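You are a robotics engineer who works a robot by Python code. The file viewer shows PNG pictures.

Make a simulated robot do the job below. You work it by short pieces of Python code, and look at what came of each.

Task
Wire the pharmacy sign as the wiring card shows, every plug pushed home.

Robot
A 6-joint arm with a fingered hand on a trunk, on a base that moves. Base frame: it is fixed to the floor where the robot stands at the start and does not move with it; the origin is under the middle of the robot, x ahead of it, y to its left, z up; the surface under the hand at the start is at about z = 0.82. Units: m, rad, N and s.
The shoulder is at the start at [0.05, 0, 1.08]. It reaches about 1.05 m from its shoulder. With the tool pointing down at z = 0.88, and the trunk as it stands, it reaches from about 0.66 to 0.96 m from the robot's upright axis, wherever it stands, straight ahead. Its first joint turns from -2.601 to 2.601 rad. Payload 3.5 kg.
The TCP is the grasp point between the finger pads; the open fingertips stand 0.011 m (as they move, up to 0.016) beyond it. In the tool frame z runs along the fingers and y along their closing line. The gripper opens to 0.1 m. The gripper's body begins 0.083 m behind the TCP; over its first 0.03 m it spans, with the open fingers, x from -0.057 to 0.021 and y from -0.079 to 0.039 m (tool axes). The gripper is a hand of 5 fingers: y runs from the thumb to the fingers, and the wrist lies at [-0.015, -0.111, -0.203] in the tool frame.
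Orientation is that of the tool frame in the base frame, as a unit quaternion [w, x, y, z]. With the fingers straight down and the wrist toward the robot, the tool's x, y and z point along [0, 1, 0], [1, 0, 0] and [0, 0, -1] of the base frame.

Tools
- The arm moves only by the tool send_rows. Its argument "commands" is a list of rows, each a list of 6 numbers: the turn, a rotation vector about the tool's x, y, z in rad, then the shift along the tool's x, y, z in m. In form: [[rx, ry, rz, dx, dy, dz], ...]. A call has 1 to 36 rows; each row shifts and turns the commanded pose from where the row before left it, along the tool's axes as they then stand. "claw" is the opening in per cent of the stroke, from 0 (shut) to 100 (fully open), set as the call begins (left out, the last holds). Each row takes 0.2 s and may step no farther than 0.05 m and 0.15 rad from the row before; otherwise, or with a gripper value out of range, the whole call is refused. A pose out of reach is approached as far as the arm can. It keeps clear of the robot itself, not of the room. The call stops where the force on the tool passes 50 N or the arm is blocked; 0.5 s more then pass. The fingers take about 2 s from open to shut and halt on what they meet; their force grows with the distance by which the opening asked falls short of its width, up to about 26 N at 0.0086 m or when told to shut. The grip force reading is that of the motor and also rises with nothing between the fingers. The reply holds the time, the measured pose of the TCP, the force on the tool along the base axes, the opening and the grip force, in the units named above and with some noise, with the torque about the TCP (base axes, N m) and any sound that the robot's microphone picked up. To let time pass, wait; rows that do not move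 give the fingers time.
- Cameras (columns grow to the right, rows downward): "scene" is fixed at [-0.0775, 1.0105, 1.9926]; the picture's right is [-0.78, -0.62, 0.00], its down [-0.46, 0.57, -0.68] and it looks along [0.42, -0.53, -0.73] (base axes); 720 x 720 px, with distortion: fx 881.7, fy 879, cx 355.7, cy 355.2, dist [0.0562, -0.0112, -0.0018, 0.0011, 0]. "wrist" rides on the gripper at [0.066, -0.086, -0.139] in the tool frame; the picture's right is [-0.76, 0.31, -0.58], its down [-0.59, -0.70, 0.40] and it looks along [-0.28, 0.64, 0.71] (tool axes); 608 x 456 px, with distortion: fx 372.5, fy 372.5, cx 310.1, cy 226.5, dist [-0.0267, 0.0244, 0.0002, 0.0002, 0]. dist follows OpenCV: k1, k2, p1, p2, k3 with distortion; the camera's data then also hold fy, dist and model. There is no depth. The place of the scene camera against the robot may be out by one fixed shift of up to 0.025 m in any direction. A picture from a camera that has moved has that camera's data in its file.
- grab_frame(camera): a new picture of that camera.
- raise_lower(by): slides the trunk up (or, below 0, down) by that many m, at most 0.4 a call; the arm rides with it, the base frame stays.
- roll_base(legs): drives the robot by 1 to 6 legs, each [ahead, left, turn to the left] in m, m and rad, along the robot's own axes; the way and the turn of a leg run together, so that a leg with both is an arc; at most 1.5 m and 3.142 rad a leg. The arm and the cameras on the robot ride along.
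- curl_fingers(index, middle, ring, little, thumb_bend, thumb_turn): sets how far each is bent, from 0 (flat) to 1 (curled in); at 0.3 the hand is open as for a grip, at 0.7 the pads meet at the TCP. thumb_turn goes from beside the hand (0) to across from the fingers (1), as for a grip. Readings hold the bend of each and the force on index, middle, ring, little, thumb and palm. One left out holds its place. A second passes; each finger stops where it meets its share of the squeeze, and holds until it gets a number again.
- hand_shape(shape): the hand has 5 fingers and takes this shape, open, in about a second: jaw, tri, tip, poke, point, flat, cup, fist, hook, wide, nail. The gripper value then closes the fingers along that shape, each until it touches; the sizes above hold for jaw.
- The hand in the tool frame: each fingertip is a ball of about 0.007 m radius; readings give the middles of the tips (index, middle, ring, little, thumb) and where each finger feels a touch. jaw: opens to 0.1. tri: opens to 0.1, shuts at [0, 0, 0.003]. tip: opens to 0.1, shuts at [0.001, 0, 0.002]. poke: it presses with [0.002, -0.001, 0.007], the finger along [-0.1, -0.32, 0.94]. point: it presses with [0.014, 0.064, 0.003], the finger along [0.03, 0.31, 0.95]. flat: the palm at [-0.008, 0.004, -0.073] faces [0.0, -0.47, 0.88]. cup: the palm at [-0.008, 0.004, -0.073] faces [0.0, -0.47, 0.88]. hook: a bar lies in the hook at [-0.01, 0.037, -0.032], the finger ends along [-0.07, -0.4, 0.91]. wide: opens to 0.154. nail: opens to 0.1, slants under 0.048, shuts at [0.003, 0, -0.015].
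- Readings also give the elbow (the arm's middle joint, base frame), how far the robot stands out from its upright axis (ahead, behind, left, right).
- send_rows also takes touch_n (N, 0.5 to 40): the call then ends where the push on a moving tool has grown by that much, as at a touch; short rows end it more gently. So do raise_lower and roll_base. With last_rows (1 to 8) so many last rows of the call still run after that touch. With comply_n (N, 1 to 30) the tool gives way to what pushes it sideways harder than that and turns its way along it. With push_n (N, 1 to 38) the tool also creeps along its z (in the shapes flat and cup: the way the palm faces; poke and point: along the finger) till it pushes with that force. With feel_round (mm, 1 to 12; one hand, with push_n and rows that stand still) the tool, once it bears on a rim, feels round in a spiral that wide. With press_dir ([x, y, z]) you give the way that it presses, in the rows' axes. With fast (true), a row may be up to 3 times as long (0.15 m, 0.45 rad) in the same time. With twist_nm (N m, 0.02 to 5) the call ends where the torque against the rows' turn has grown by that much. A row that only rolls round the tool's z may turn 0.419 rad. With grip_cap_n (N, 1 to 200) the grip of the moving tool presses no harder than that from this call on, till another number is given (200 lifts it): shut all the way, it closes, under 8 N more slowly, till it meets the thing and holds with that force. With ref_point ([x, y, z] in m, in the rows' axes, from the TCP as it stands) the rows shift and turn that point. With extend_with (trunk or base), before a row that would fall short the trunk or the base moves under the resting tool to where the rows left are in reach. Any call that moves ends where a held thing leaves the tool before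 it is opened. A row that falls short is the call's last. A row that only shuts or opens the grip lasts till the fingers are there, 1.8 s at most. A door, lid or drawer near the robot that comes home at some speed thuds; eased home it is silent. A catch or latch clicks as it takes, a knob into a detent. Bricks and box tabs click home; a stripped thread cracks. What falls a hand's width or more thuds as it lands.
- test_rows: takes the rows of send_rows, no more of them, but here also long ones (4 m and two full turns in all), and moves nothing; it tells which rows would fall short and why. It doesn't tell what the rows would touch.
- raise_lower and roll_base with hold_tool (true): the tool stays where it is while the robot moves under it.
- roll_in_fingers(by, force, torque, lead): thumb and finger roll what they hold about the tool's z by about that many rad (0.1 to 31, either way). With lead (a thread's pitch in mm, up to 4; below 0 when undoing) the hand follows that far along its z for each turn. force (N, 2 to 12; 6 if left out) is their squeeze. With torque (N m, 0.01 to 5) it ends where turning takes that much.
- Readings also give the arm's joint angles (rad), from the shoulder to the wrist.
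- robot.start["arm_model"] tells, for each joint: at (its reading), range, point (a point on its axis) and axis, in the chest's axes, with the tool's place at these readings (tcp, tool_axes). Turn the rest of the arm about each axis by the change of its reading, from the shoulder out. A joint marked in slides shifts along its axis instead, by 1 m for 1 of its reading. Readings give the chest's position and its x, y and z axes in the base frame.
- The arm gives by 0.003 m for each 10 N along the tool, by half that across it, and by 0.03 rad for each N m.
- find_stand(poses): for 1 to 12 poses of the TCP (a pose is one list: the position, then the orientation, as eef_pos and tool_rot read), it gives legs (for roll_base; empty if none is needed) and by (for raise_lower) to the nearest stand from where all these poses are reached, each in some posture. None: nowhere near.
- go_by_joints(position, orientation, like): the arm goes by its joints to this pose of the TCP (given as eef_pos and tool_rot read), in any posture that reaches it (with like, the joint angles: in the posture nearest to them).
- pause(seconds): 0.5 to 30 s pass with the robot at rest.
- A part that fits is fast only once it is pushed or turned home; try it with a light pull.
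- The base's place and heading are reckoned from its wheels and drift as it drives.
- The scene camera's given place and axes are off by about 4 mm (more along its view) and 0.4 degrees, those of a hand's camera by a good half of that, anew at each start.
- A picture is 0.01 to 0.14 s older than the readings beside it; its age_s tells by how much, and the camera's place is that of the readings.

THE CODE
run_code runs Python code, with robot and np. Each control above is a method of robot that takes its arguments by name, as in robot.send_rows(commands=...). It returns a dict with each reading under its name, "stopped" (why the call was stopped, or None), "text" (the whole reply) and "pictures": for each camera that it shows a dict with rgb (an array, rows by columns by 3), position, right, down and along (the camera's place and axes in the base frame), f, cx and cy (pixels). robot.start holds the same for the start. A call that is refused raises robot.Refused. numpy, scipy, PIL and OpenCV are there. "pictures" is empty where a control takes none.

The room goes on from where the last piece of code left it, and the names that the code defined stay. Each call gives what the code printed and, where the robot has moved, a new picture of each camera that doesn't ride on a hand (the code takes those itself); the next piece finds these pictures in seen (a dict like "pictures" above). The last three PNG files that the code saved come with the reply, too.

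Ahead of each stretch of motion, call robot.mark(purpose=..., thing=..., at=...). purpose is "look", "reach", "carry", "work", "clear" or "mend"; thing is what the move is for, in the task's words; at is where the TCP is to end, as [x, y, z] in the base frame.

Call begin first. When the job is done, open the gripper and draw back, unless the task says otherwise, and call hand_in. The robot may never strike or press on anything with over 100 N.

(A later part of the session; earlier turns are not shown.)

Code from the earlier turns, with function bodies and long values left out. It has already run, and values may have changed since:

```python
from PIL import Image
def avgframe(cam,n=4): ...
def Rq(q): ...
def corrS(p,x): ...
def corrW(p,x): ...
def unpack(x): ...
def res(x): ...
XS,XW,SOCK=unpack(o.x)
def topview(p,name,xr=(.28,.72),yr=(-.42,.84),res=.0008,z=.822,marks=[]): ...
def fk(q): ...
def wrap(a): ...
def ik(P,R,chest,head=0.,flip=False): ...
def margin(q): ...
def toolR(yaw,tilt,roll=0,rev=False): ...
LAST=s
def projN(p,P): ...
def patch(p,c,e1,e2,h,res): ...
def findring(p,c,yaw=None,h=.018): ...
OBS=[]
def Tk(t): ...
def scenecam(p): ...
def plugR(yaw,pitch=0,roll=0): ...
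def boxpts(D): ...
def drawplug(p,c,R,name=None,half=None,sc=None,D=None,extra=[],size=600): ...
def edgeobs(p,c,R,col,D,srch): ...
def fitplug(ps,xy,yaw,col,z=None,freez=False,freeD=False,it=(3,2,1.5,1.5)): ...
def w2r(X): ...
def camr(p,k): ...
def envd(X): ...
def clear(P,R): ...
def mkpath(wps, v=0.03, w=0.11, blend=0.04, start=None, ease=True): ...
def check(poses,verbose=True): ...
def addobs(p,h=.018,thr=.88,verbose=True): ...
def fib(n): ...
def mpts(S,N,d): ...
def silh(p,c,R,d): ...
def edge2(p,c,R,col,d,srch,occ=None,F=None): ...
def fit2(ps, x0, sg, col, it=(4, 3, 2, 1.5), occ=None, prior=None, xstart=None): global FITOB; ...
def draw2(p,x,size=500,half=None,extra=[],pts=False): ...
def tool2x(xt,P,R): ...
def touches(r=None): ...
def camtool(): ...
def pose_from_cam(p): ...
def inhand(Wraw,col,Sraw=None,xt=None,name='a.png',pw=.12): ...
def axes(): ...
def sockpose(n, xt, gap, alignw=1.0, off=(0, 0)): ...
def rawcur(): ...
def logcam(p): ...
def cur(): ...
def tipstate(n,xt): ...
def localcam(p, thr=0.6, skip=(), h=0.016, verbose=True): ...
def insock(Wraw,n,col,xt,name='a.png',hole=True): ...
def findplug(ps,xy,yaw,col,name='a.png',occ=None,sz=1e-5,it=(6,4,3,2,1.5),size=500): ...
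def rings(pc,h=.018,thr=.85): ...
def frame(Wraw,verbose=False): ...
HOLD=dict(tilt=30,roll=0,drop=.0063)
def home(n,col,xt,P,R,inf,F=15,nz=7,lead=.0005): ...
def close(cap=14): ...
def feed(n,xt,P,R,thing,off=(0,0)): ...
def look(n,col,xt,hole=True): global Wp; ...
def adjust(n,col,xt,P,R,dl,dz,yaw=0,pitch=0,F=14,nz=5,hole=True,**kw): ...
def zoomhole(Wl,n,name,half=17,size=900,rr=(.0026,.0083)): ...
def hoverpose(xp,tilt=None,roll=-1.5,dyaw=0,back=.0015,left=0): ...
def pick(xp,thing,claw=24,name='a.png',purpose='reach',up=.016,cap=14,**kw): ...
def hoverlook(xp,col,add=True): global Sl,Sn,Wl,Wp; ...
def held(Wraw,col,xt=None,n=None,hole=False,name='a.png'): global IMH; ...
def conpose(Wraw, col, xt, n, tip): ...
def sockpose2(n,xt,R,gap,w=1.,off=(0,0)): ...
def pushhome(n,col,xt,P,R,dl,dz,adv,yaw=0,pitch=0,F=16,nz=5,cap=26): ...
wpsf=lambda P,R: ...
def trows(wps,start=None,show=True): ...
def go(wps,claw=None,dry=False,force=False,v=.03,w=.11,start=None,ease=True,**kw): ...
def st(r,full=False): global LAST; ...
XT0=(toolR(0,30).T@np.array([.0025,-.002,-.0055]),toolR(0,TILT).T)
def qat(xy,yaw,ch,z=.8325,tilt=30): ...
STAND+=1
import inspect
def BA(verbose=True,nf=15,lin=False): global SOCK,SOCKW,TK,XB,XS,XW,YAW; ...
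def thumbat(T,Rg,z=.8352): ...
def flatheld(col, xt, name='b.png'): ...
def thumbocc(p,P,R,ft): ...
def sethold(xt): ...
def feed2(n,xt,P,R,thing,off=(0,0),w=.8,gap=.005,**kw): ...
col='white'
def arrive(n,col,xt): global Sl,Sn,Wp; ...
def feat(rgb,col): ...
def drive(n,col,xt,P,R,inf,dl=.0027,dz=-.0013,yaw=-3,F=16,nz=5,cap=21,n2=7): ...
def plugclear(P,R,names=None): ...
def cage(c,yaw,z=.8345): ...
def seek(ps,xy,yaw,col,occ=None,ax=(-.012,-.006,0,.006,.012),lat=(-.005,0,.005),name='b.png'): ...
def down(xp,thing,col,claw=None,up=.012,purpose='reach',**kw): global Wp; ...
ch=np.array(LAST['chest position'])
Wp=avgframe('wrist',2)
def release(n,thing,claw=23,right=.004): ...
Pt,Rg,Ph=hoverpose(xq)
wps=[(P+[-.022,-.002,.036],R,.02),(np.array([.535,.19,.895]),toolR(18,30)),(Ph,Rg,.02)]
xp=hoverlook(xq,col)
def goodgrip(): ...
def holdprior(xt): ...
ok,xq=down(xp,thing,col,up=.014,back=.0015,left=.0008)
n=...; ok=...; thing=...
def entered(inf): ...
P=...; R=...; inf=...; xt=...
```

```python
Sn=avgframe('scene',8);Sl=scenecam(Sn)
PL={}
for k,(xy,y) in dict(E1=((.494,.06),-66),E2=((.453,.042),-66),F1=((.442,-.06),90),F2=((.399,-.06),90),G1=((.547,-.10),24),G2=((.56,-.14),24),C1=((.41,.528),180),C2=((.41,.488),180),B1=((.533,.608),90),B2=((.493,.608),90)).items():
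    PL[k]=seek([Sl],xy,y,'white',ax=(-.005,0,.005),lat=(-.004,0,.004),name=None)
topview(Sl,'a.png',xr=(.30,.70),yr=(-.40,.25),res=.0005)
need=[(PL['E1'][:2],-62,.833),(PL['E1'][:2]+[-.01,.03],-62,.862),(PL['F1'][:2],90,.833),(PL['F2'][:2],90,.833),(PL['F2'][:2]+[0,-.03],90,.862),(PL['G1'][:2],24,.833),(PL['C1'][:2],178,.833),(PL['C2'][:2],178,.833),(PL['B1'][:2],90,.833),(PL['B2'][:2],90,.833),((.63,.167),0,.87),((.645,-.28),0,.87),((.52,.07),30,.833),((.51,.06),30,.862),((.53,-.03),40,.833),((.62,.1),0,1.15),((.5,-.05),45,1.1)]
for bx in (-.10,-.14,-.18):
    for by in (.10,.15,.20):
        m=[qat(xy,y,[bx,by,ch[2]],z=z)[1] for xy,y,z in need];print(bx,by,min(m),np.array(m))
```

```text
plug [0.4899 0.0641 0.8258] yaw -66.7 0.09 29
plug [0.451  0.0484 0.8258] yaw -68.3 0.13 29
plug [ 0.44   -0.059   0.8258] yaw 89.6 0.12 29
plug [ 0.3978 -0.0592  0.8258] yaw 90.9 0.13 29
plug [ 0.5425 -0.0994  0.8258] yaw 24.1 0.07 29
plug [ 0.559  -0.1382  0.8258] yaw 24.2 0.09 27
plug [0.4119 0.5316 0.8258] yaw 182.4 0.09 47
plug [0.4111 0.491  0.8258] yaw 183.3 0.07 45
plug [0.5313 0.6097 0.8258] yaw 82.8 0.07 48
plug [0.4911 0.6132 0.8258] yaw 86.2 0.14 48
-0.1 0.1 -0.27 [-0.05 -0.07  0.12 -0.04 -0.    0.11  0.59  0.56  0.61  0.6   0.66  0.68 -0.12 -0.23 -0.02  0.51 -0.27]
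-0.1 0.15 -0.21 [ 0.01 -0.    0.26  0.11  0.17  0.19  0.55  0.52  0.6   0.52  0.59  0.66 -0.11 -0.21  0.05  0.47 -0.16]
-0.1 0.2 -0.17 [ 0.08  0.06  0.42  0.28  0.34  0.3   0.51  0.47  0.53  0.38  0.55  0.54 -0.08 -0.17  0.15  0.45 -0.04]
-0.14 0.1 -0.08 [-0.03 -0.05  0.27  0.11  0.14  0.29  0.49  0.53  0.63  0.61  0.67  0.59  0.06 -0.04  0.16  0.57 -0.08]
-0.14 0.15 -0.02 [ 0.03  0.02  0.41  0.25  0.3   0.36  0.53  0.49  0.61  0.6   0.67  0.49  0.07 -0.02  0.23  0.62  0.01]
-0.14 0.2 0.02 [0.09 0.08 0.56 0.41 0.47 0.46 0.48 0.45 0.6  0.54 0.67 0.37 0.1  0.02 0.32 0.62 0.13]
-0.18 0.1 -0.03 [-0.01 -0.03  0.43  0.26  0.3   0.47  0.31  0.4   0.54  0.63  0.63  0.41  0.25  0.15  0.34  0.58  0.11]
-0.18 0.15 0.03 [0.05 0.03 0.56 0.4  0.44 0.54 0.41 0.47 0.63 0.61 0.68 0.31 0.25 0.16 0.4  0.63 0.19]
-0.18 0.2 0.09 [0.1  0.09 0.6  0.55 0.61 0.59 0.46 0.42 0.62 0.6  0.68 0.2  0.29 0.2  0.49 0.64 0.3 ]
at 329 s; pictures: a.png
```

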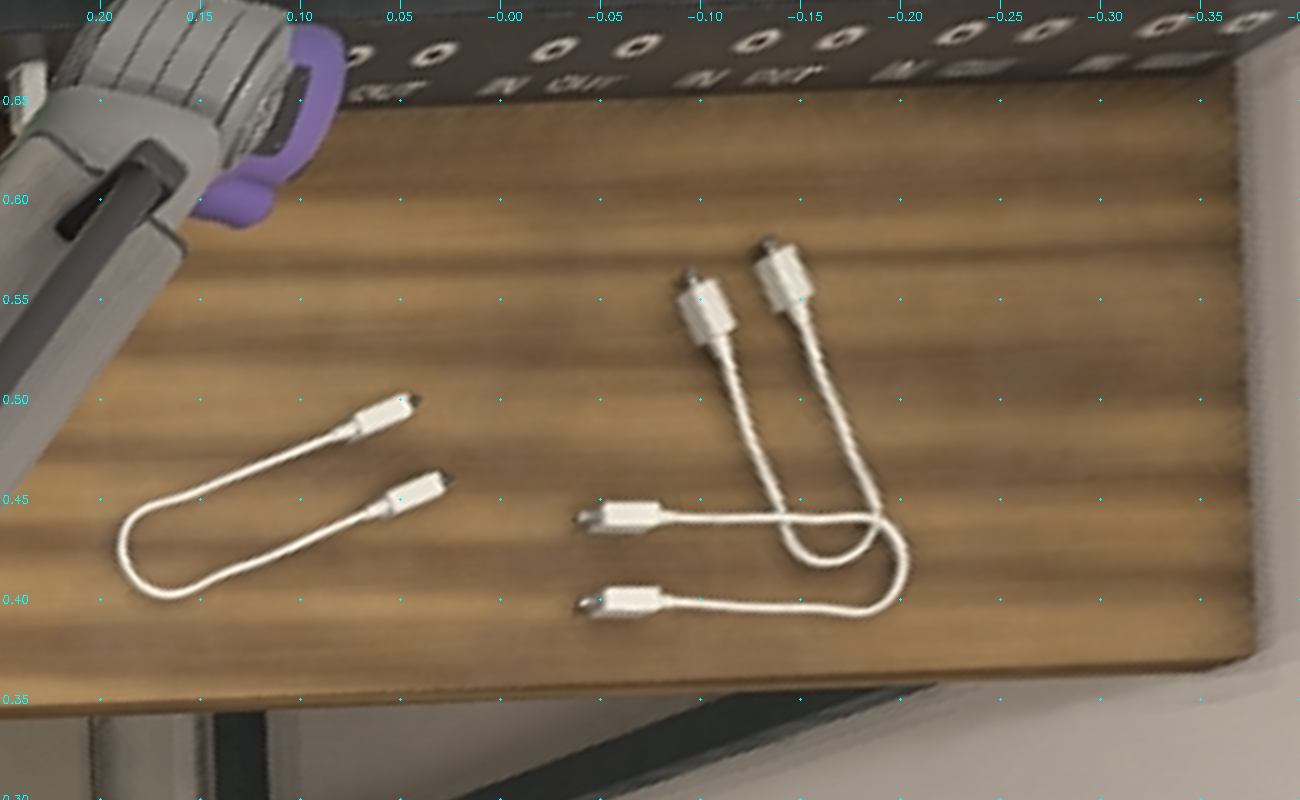

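```python
print([qat(PL[k][:2]+[.03*s,0],183,[-.17,.17,ch[2]],z=.833+.03*s)[1] for k in('C1','C2') for s in (0,1)])
P,R=cur();Pw=np.array([.49,.115,.93]);Rw=toolR(-25,30)
wps=[(P+[-.022,-.004,.036],R,.02),(Pw,Rw)]
ok=go(wps,dry=True)
ms=[round(margin(ik(Pw,Rw,np.array([-.10-.07*t,.787-.617*t,ch[2]]))),2) for t in np.linspace(0,1,9)];print(ms)
if ok and min(ms)>.05:
    P,R=release('A1in',thing)
    thing='first plug of white cable A-R'
    robot.mark(purpose='reach',thing=thing,at=hoverpose(PL['E1'])[0].tolist())
    go(wps,claw=27)
    r=st(robot.roll_base(legs=[[-.068,-.615,0]],hold_tool=True));print(LAST['robot x, y, heading'],LAST['chest position'])
    STAND+=1
    Wp=avgframe('wrist');Sn=avgframe('scene',6);Image.fromarray(Wp['rgb']).resize((1216,912),Image.BICUBIC).save('c.png')
    dd=rings(corrW(Wp,XW),.03,.85);print({n:(uv-projN(corrW(Wp,XW),SOCK[n])).round(1).tolist() for n,uv in dd.items()})
```

```text
[np.float64(0.43), np.float64(0.33), np.float64(0.4), np.float64(0.35)]
rows 10 margin 0.33 at 0 [ 0.68  1.38  0.    0.27 -0.42 -0.65  1.35] clear 0.016 (part 2 at 0) jump 0.07
[np.float64(0.47), np.float64(0.71), np.float64(0.74), np.float64(0.57), np.float64(0.44), np.float64(0.36), np.float64(0.33), np.float64(0.36), np.float64(0.44)]
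t 329.9 pos [0.627, 0.2071, 0.8685] F [0.3, 0.1, 0.5] gap 0.025 gf 0.1 
[0.0001, 0.0189, 0.0046] [0.0001, -0.0198, 0.0026] [0.0, 0.0, 0.1, 0.1, 0.0, 0.0]
rows 10 margin 0.33 at 0 [ 0.69  1.37  0.    0.27 -0.42 -0.64  1.35] clear 0.013 (part 2 at 0) jump 0.07
t 332.3 pos [0.4885, 0.1139, 0.93] F [0.4, -0.7, -0.6] gap 0.0272 gf 0.1 
  err [ 0.0355 -0.2862  0.2153] [ 0.24 -0.39  0.42]
t 345.3 pos [0.4882, 0.1213, 0.9304] F [0.4, -0.1, -0.3] gap 0.0272 gf 0.0 
[-0.1694, 0.18, -0.002] [-0.1697, 0.1795, 1.1873]
{'Rin': [-3.6, 14.6], 'Rout': [-2.7, 11.5], 'Min': [-1.8, 8.6], 'Mout': [-1.4, 7.1], 'A2in': [-1.0, 5.6], 'A2out': [-0.8, 4.8], 'Cin': [-0.6, 4.1], 'Cout': [-0.5, 3.5]}
at 345 s; pictures: scene, c.png
```

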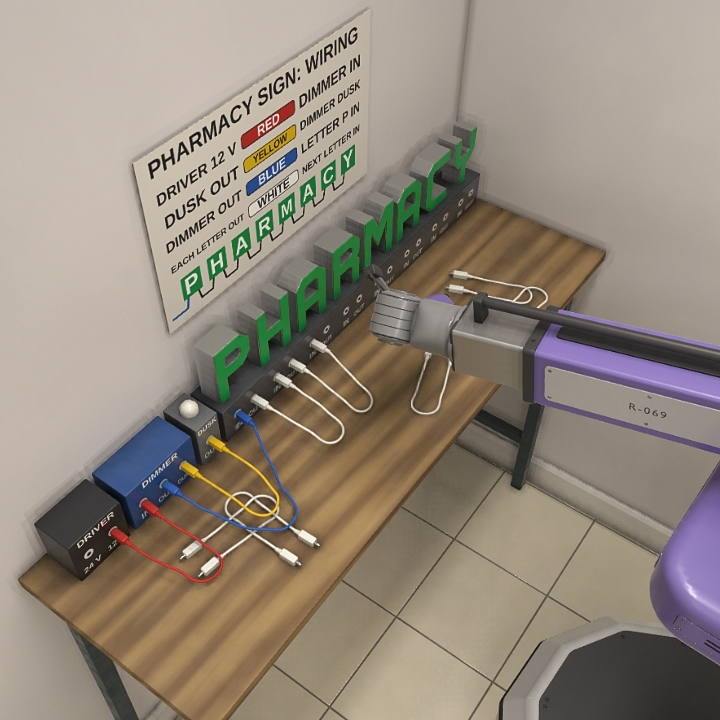

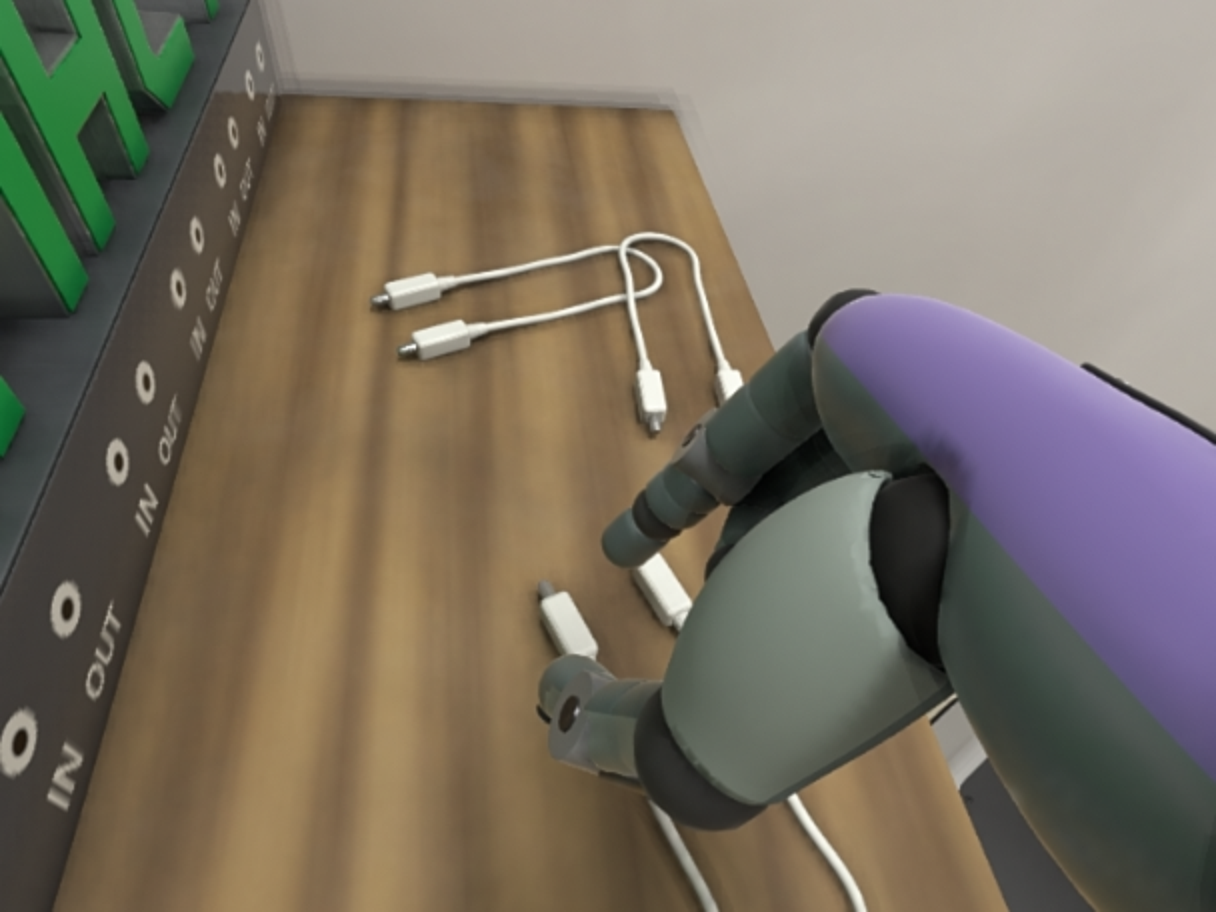

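```python
TKold=TK
OBS.append(dict(p=Wp,k=STAND,uv=dd));BA(True,30,True)
c=corrW(Wp,XW+OBS[-1]['d']);print({n:(u-projN(c,SOCK[n])).round(2).tolist() for n,u in dd.items()})
for k,x in PL.items():x[:3]=TK[0]@(TKold[0].T@(x[:3]-TKold[1]))+TK[1]
Sl=scenecam(Sn);Wl,P,R=frame(Wp)
for k in('E1','F1','G1','G2'):
    x=findplug([Wl],PL[k][:2],np.degrees(PL[k][3]),'white',None,occ=[thumbocc(Wl,P,R,LAST['fingertips'])]);print(k,((x[:2]-PL[k][:2])*1000).round(1))
ch=np.array(LAST['chest position'])
for dy in (0,3,6):
    Pt,Rg,Ph=hoverpose(PL['E1'],dyaw=dy);print(dy,margin(ik(Pt,Rg,ch)),margin(ik(Ph,Rg,ch)))
```

```text
BA 28.8 429 XW [-1.1645 -1.2968 -1.2136  2.4688 -0.2918  0.2604] row [0.6294 0.4134 0.0402 0.8656 0.0979 0.0399] T [ 0.8321 -2.4505 -0.5088] yaw 2.28 d [-0.0068  0.0469  0.0512  0.006   0.0415 -0.0419]
{'Rin': [0.05, 0.04], 'Rout': [-0.04, -0.03], 'Min': [-0.03, -0.0], 'Mout': [-0.02, -0.0], 'A2in': [-0.0, -0.03], 'A2out': [0.03, -0.07], 'Cin': [0.0, 0.11], 'Cout': [0.01, -0.02]}
plug [0.4875 0.0726 0.8258] yaw -67.3 0.1 49
E1 [-1.2  0.4]
plug [ 0.4372 -0.0521  0.8258] yaw 89.4 0.2 56
F1 [-1.6 -1.2]
plug [ 0.5406 -0.0923  0.8258] yaw 23.9 0.12 63
G1 [-0.7 -0.9]
plug [ 0.5572 -0.1312  0.8258] yaw 24.4 0.1 62
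G2 [-0.6 -1. ]
0 0.016898452360536886 0.006722585542592974
3 0.051931884460703515 0.04291933644955925
6 0.0863457288997811 0.07848706800460903
at 345 s; pictures: none, as the robot has not moved
```

```python
Pt,Rg,Ph=hoverpose(PL['E1'],dyaw=4)
go([(Ph,Rg,.02)]);xp=hoverlook(PL['E1'],col)
ok,xq=down(xp,thing,col,up=.014,back=.0015,left=.0008,dyaw=4)
if ok:
    ok=close(21);xt=flatheld(col,XT0,'a.png');holdprior(xt);print(goodgrip())
```

```text
rows 9 margin 0.05 at 8 [-0.12  1.33  0.    0.19 -0.66 -1.84  2.95] clear 0.039 (part 7 at 8) jump 0.08
t 348.1 pos [0.4787, 0.1015, 0.8618] F [-0.5, 0.3, -0.4] gap 0.0272 gf 0.1 
  err [-0.0232 -3.8231 -0.2958] [-0.08 -0.14  0.22]
plug [0.4853 0.0675 0.8258] yaw -67.1 0.07 51
rows 13 margin 0.06 at 12 [-0.07  1.28  0.    0.21 -0.67 -1.78  2.94] clear 0.003 (part 7 at 12) jump 0.01
t 351.1 pos [0.4844, 0.0744, 0.8335] F [-0.3, 0.7, 0.0] gap 0.0278 gf 0.1 STOP stopped in row 12: the force on the tool changed by as much as
  err [0.5919 2.6743 6.7256] [-0.12 -0.18 -0.02]
plug [0.4873 0.0639 0.8258] yaw -70.3 0.41 51
z 0.8334 hand off [-6.4  0.7  0.7] dyaw -3.2 [0.0, 0.0, 0.0, 0.1, 0.1, 0.0] [0.0005, 0.0204, 0.0036] [0.0007, -0.0216, 0.0032]
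at 351 s; pictures: scene, c.png, a.png, b.png
```

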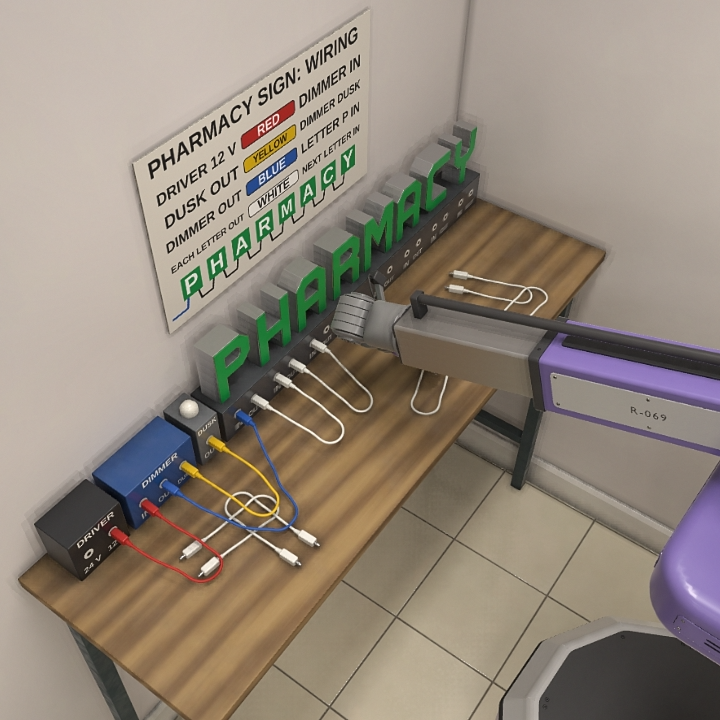

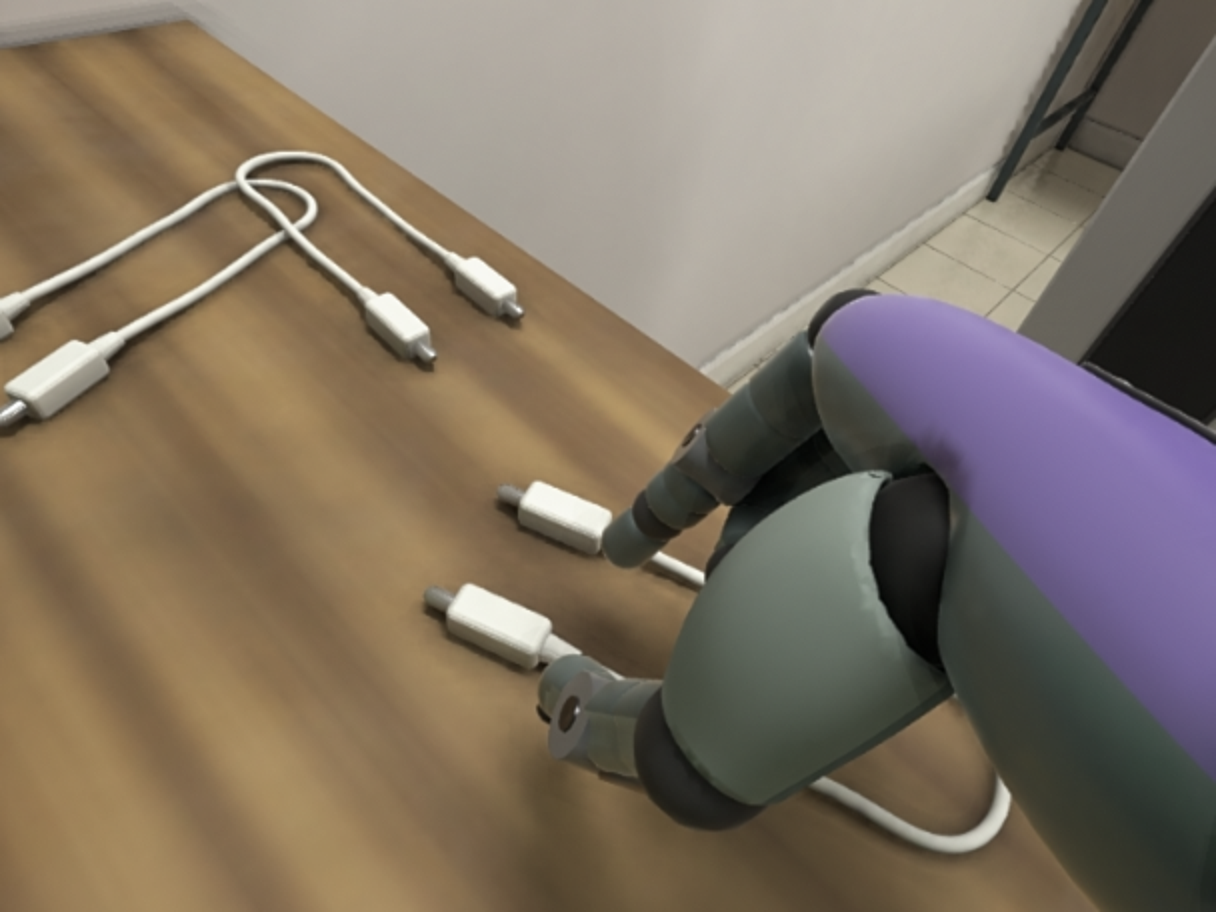

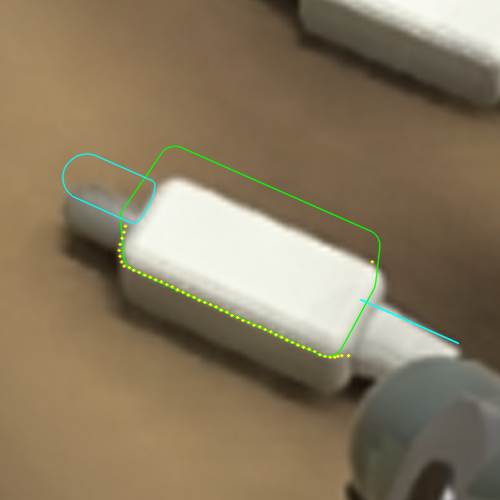

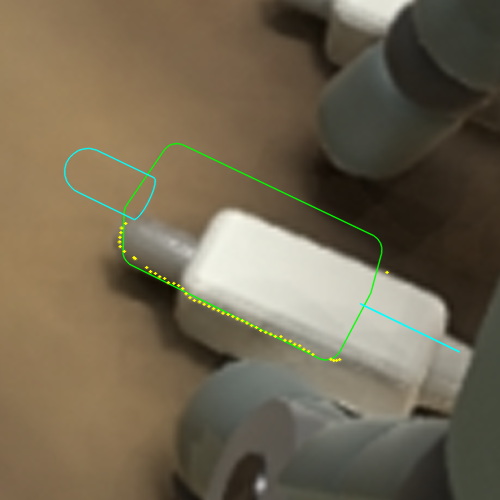

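```python
Wp=avgframe('wrist',4);Wl,P,R=frame(Wp)
xq=seek([Wl],PL['E1'][:2],-67,col,[thumbocc(Wl,P,R,LAST['fingertips'])],ax=(-.005,0,.005),lat=(-.004,-.002,0,.002,.004))
e=plugR(xq[3]).T@(P-hoverpose(xq,back=.0015,left=.0008,dyaw=4)[0]);print(P,e*1000)
for i in (0,4):print((plugR(xq[3]).T@(P+R@LAST['fingertips'][i]-xq[:3])*1000).round(1))
```

```text
plug [0.4877 0.0739 0.8258] yaw -67.5 0.15 81
[0.4848 0.0734 0.8334] [ 2.7269 -3.0977  0.7256]
[  3.1 -23.1   5.2]
[-0.1 18.8  4.6]
at 351 s; pictures: b.png
```

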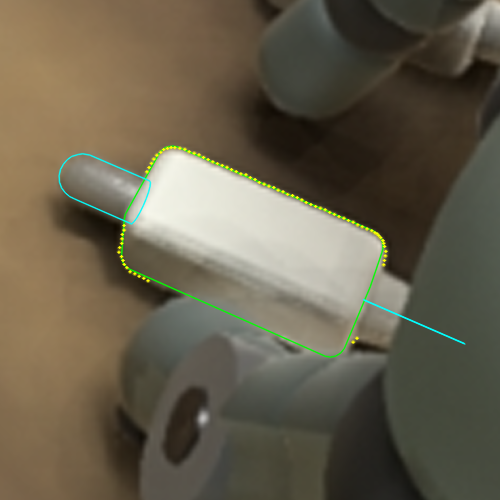

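```python
def hoverlook(xp,col,add=True):
    global Wp,Sn,Sl,Wl
    Wp=avgframe('wrist');Sn=avgframe('scene',2);logcam(Wp)
    if add:addobs(Wp,verbose=False)
    Sl=scenecam(Sn);Wl=corrW(Wp,XW);Image.fromarray(Wp['rgb']).resize((1216,912),Image.BICUBIC).save('c.png')
    return seek([Wl],xp[:2],np.degrees(xp[3]),col,ax=(-.005,0,.005),lat=(-.004,-.002,0,.002,.004),name='a.png')
DOWNSRC=inspect.getsource(down).replace("xq=findplug([Wl],xp[:2],np.degrees(xp[3]),col,'b.png',occ=[thumbocc(Wl,P,R,LAST['fingertips'])])","xq=seek([Wl],xp[:2],np.degrees(xp[3]),col,[thumbocc(Wl,P,R,LAST['fingertips'])],ax=(-.004,0,.004),lat=(-.003,0,.003))")
exec(DOWNSRC)
dv=-plugR(xq[3])@[e[0],e[1],0]+[0,0,.0005]
st(robot.send_rows(commands=[[0,0,0,*(R.T@dv)]]))
ok=close(21);xt=flatheld(col,XT0,'a.png');holdprior(xt);print(goodgrip())
```

```text
t 351.7 pos [0.4856, 0.0761, 0.8334] F [0.2, 0.0, -0.5] gap 0.0277 gf 0.0 
t 354.9 pos [0.4856, 0.0773, 0.832] F [1.0, -0.4, 2.8] gap 0.014 gf 9.4 
[9.4, 0.1, 0.1, 0.0, 9.5, 0.0] [0.0014, 0.0161, 0.0035] [0.0015, -0.0067, 0.0019]
flat in hand [ 3.1 -5.1 -4.4] ypr [-0.7 -0.3  1.3] z 0.8277 0.15 54
False
at 355 s; pictures: scene, a.png
```

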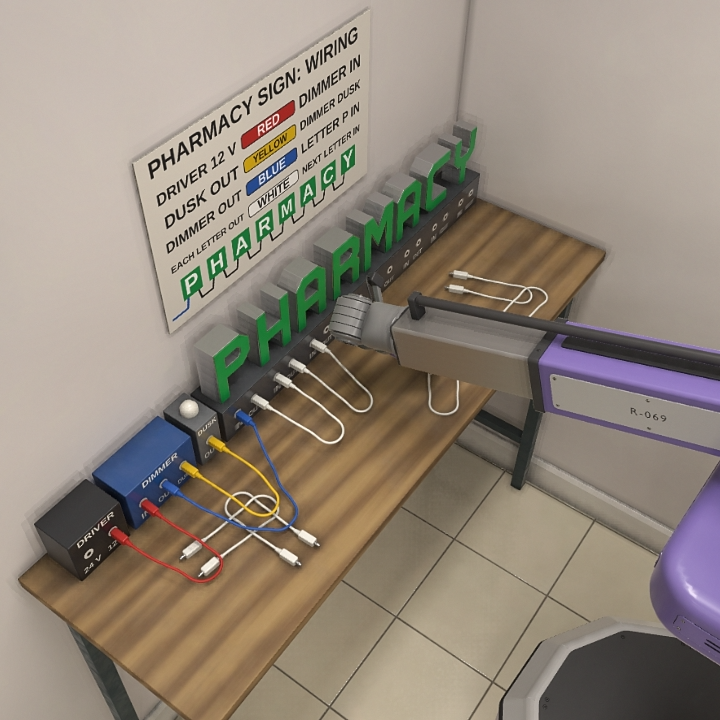

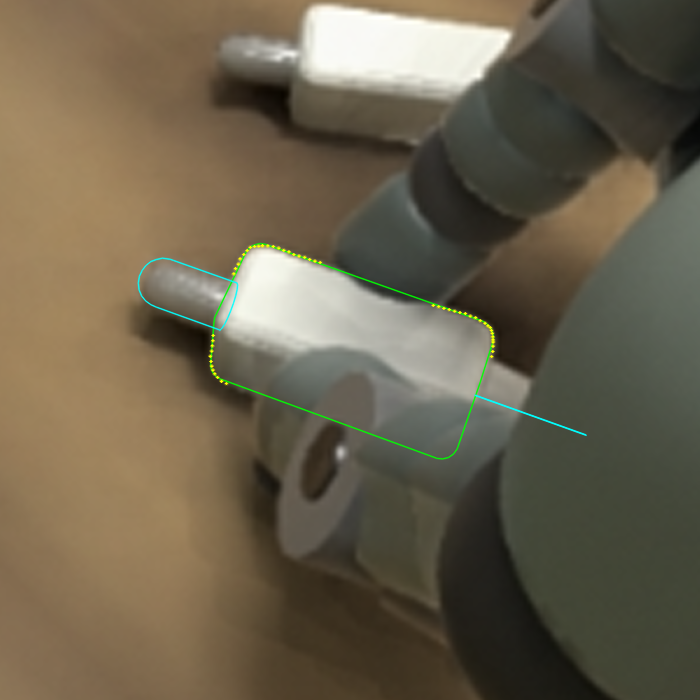

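```python
P,R=cur();n='A1out';thing='white cable A-R, first plug into first letter A OUT'
def laydown(n,dx=0):
    s=SOCK[n];y=s[1]-.062;x=s[0]-.025+dx;R0=toolR(2,30)
    return [(np.array([x,y,1.135]),R0,.02),(np.array([x-.002,y-.002,1.10]),R0,.012),(np.array([x-.052,y+.003,1.04]),R0,.02),(np.array([x-.072,y+.022,.96]),R0,.025)]
wps=[(P+[0,.002,.03],toolR(-61,30,-1),.015),(np.array([.485,.095,1.0]),toolR(-42,30),.035),(np.array([.51,.10,1.14]),toolR(-15,30),.035)]+laydown(n)
robot.mark(purpose='carry',thing=thing,at=sockpose(n,xt,.016,0)[0].tolist())
go(wps[:4],grip_cap_n=21);print(LAST['finger forces'],LAST['fingertips'][0])
Wp=avgframe('wrist',1);Image.fromarray(Wp['rgb']).resize((1216,912),Image.BICUBIC).save('c.png')
```

```text
rows 18 margin 0.06 at 0 [-0.08  1.29  0.    0.2  -0.67 -1.79  2.94] clear 0.011 (part 7 at 0) jump 0.12
t 359.0 pos [0.6169, 0.1128, 1.1339] F [0.3, 0.0, 0.4] gap 0.0145 gf 9.5 
  err [ 2.333  -0.8203  0.6923] [ 0.24  0.57 -0.31]
[7.2, 0.0, 0.1, 0.0, 7.1, 0.0] [0.0004, 0.0145, 0.0029]
at 359 s; pictures: scene, c.png
```

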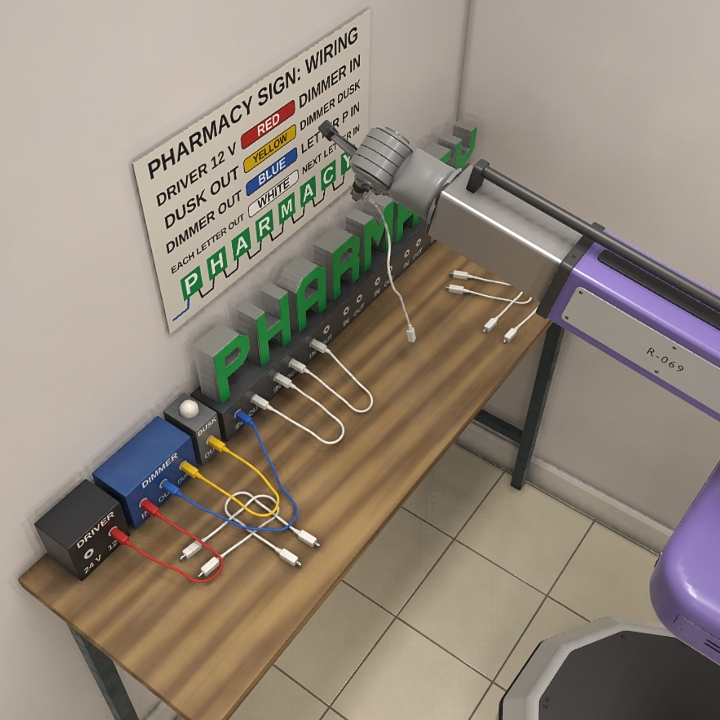

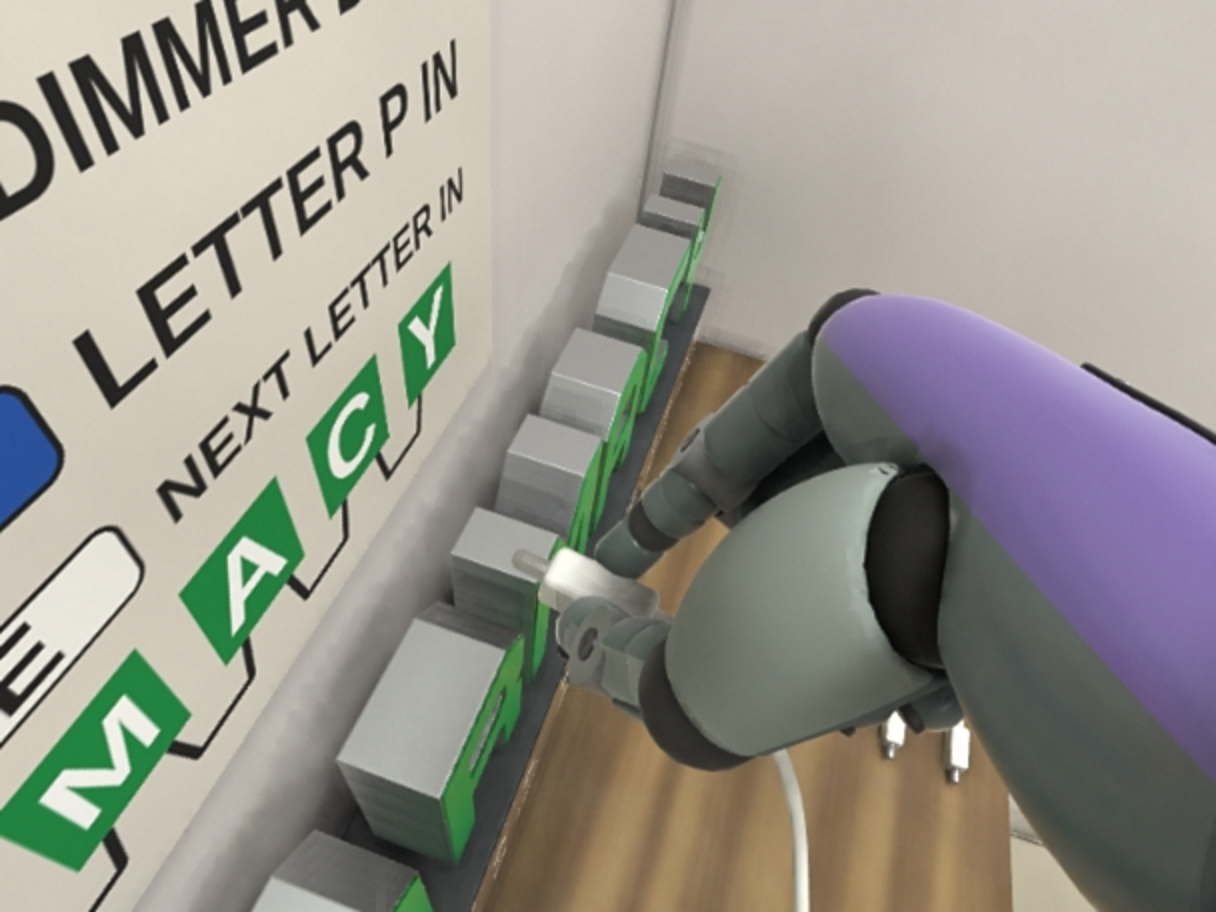

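```python
Pp,Rp=sockpose(n,xt,.018,0);Pp[2]-=.003
go(wps[4:]+[(Pp+[-.035,-.008,.025],Rp,.025),(Pp,Rp,.015)])
HOLD.update(yaw=np.radians(-1.5),sy=.015,sp=.3)
xt,P,R,inf=arrive(n,col,xt)
```

```text
rows 19 margin 0.37 at 10 [-0.11  1.49  0.    0.07 -0.76 -1.15  2.02] clear 0.043 (part 7 at 18) jump 0.04
t 366.5 pos [0.5965, 0.1792, 0.8656] F [-0.5, -0.3, 0.1] gap 0.0144 gf 9.6 
  err [ 1.1734  1.4992 -1.9007] [ 0.21 -0.17 -0.18]
[7.4, 0.0, 0.0, 0.1, 7.3, 0.0] [0.0004, 0.0145, 0.0029] [-0.0002, -0.0071, 0.0028]
in hand [ 2.9 -3.9 -4.7] ypr [-1.4  2.5  0.8] mid [ 1.4 -4.  -2.6] fit 0.18 58
  vs socket: centre [-40.8   1.8  -4.8] tip [-17.1   1.2  -3.7] front gap 27.1 yaw,pitch [-1.6  2.7]
at 367 s; pictures: scene, a.png, c.png
```

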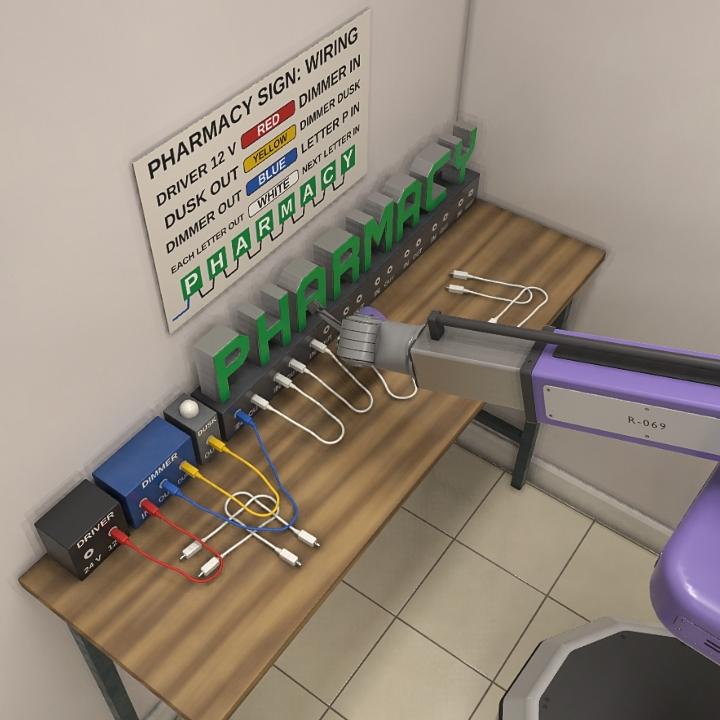

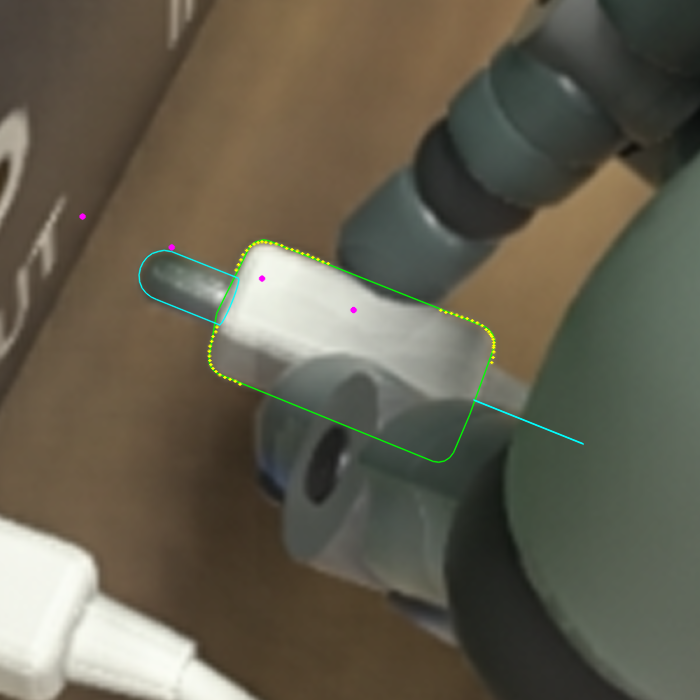

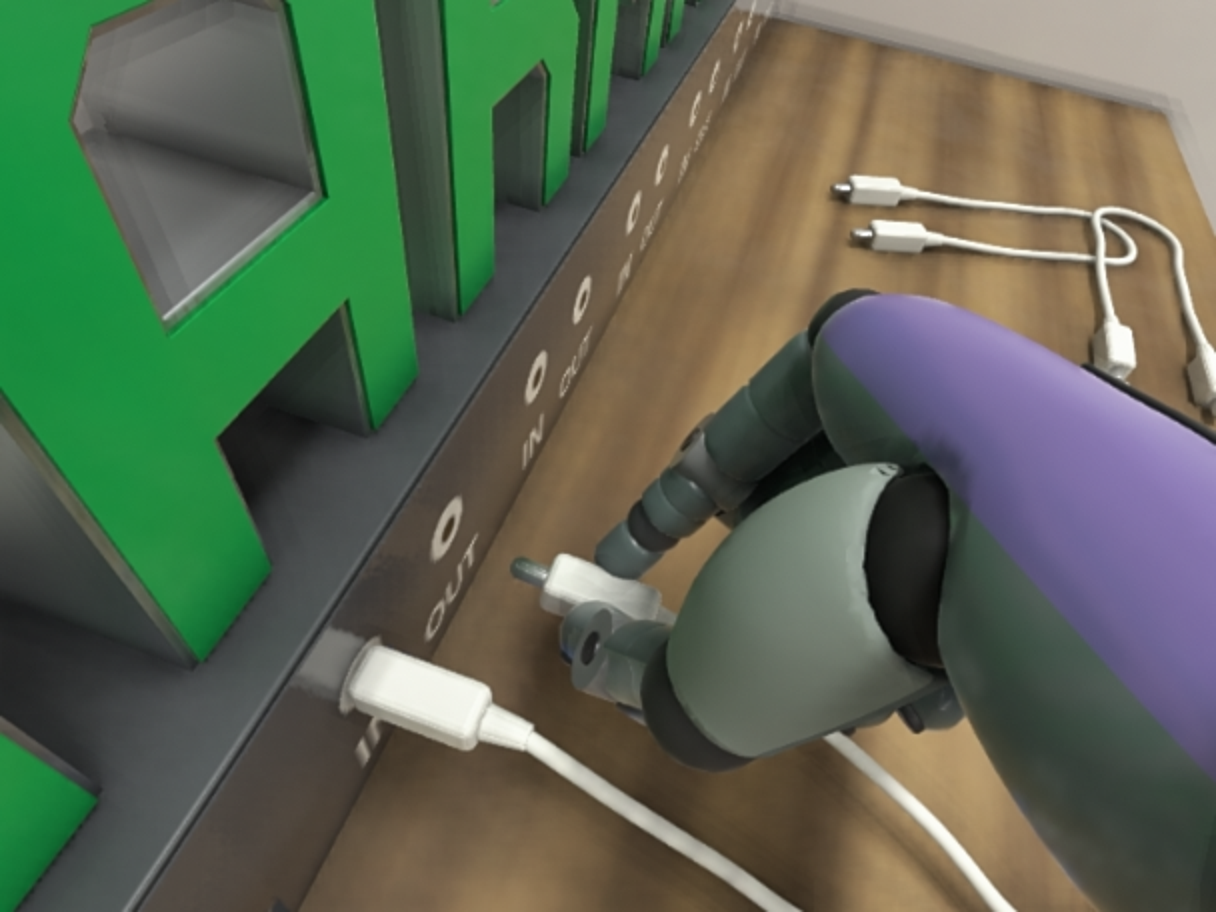

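```python
def plugin(n,col,xt,P,R,thing,off=(0.0002,-.0004),**kw):
    feed2(n,xt,P,R,thing,w=1.,off=off,grip_cap_n=21)
    xt,P,R,inf=look(n,col,xt,False);Image.open('a.png').save('b.png');snap=False
    if entered(inf):snap,xt,P,R,inf=drive(n,col,xt,P,R,inf,**kw)
    print('SNAP' if snap else 'not home');return snap,xt,P,R,inf
HOLD.update(sp=.03)
xt,P,R,inf=held(Wp,col,xt,n,name=None)
snap,xt,P,R,inf=plugin(n,col,xt,P,R,thing,dl=.0025,yaw=-2.5)
```

```text
in hand [ 2.9 -3.9 -4.7] ypr [-1.9  1.6  0.8] mid [ 1.4 -4.  -2.6] fit 0.17 57
  vs socket: centre [-40.8   1.8  -4.8] tip [-17.1   1.   -4.1] front gap 27.1 yaw,pitch [-2.1  1.8]
rows 11 margin 0.66 at 0 [-0.18  1.33  0.    0.15 -0.82 -1.08  2.19] clear 0.022 (part 2 at 10) jump 0.02
t 369.1 pos [0.6155, 0.1789, 0.8699] F [-2.2, 0.2, -0.6] gap 0.0125 gf 14.1 STOP stopped in row 10: the force on the tool changed by as much as
  err [-5.0817 -1.26    0.9765] [-0.25 -0.42  0.12]
[10.5, 0.0, 0.0, 0.1, 10.6, 0.0] [0.0007, 0.0141, 0.0022] [0.001, -0.007, 0.0032]
in hand [ 3.1 -3.9 -4.8] ypr [-2.1  0.  -0.8] mid [ 3.  -4.  -1.4] fit 0.23 53
  vs socket: centre [-21.3  -0.3   0.1] tip [ 2.4 -0.3 -0.4] front gap 7.6 yaw,pitch [-0.2 -1.2]
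t 372.2 pos [0.6248, 0.1807, 0.8712] F [-15.0, -1.2, 4.4] gap 0.0134 gf 21.3 
    mean force: [-11.65, -2.25, 2.89] | heard: snap
[19.0, 0.0, 0.0, 0.0, 17.8, 0.0] [0.0004, 0.0157, 0.0034] [-0.0014, -0.0066, 0.0015]
in hand [ 0.1 -4.9 -4.7] ypr [-1.7 -1.5 -0. ] mid [ 1.2 -4.9 -2.1] fit 0.16 26
  vs socket: centre [-14.2   0.6   0.7] tip [ 9.5 -0.4 -0.6] front gap 0.5 yaw,pitch [-2.3 -3.1]
SNAP
at 372 s; pictures: scene, b.png, a.png
```

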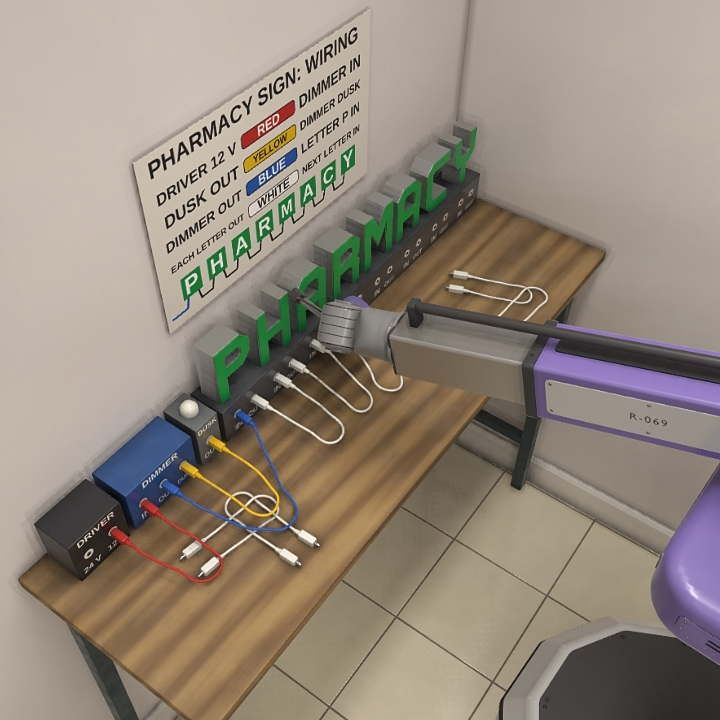

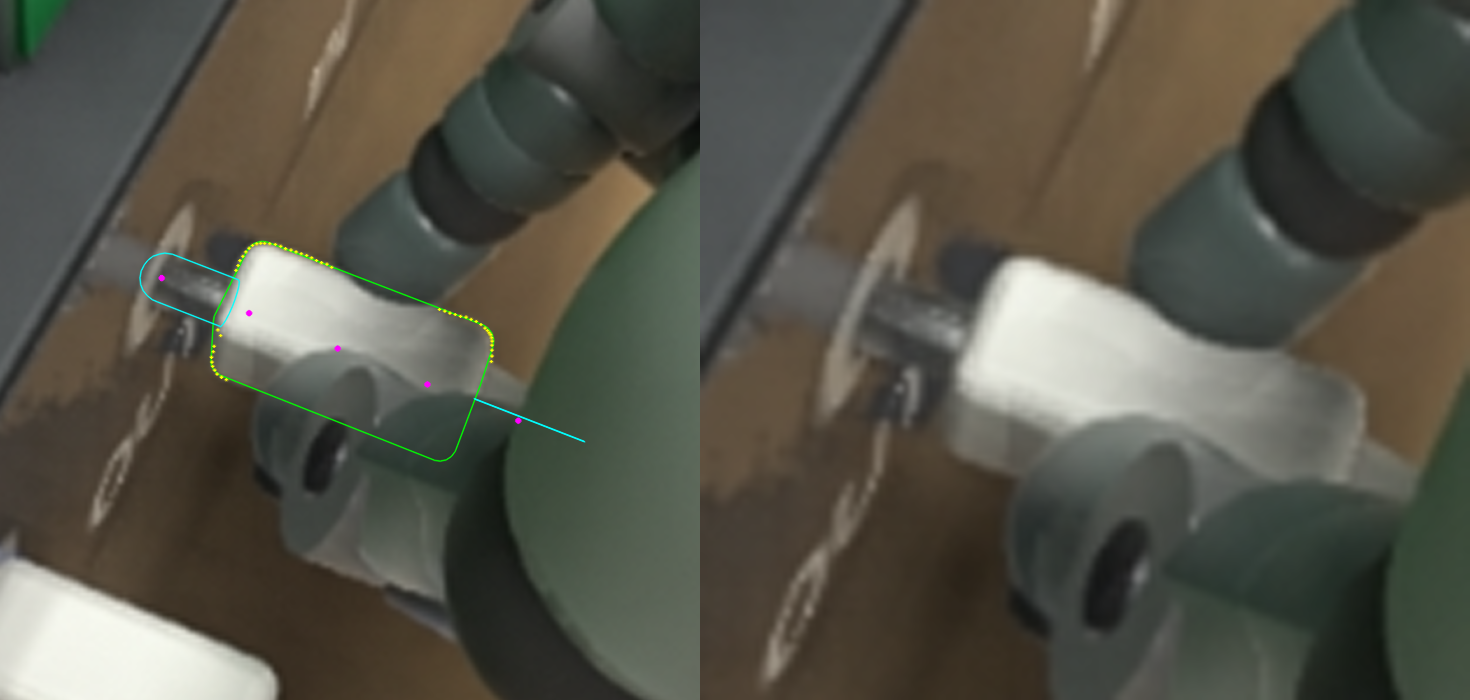

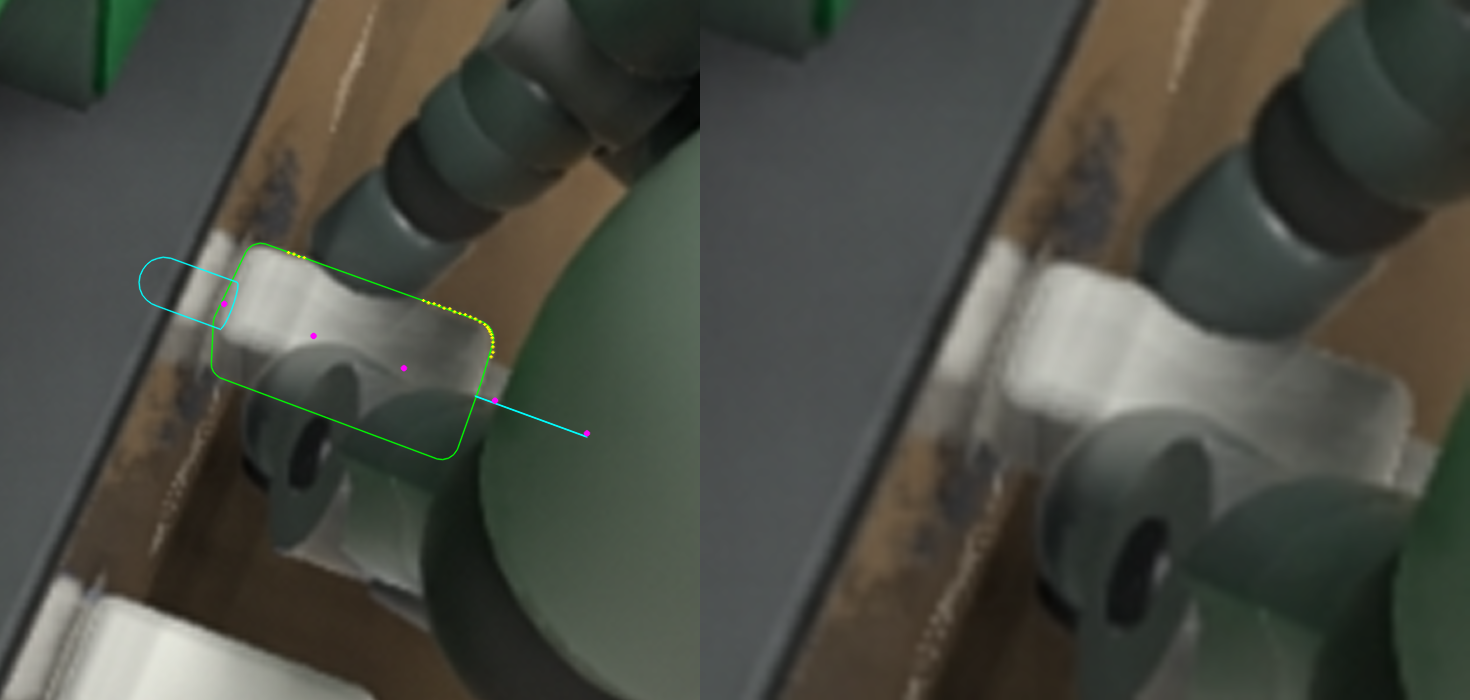

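```python
P,R=release('A1out',thing,right=.006)
thing='second plug of white cable A-R'
Pw=np.array([.495,.08,.895]);Rw=toolR(15,30,-1)
robot.mark(purpose='reach',thing=thing,at=[.53,.085,.833])
go([(P+[-.022,-.002,.036],R,.02),(Pw+[.03,.025,.012],Rw),(Pw,Rw,.02)],claw=27)
def wlook():
    global Wp,Wl,Sn,Sl
    Wp=avgframe('wrist');addobs(Wp,verbose=False);Wl,P,R=frame(Wp);Sn=avgframe('scene',3);Sl=scenecam(Sn)
    Image.fromarray(Wp['rgb']).resize((1216,912),Image.BICUBIC).save('c.png');return P,R
P,R=wlook()
```

```text
t 373.4 pos [0.6255, 0.1761, 0.868] F [0.4, 1.0, 1.5] gap 0.023 gf 0.1 
[-0.0001, 0.0191, 0.0026] [0.0005, -0.0124, 0.0027] [0.0, 0.1, 0.0, 0.0, 1.4, 0.0]
rows 10 margin 0.06 at 9 [ 0.04  1.31  0.    0.01 -0.74 -0.77  1.85] clear 0.019 (part 2 at 0) jump 0.08
t 375.9 pos [0.4941, 0.0792, 0.8941] F [0.5, 0.3, 0.7] gap 0.0258 gf 0.1 
  err [-0.7622 -0.1036 -0.579 ] [-0.18  0.04 -0.09]
at 376 s; pictures: scene, c.png
```

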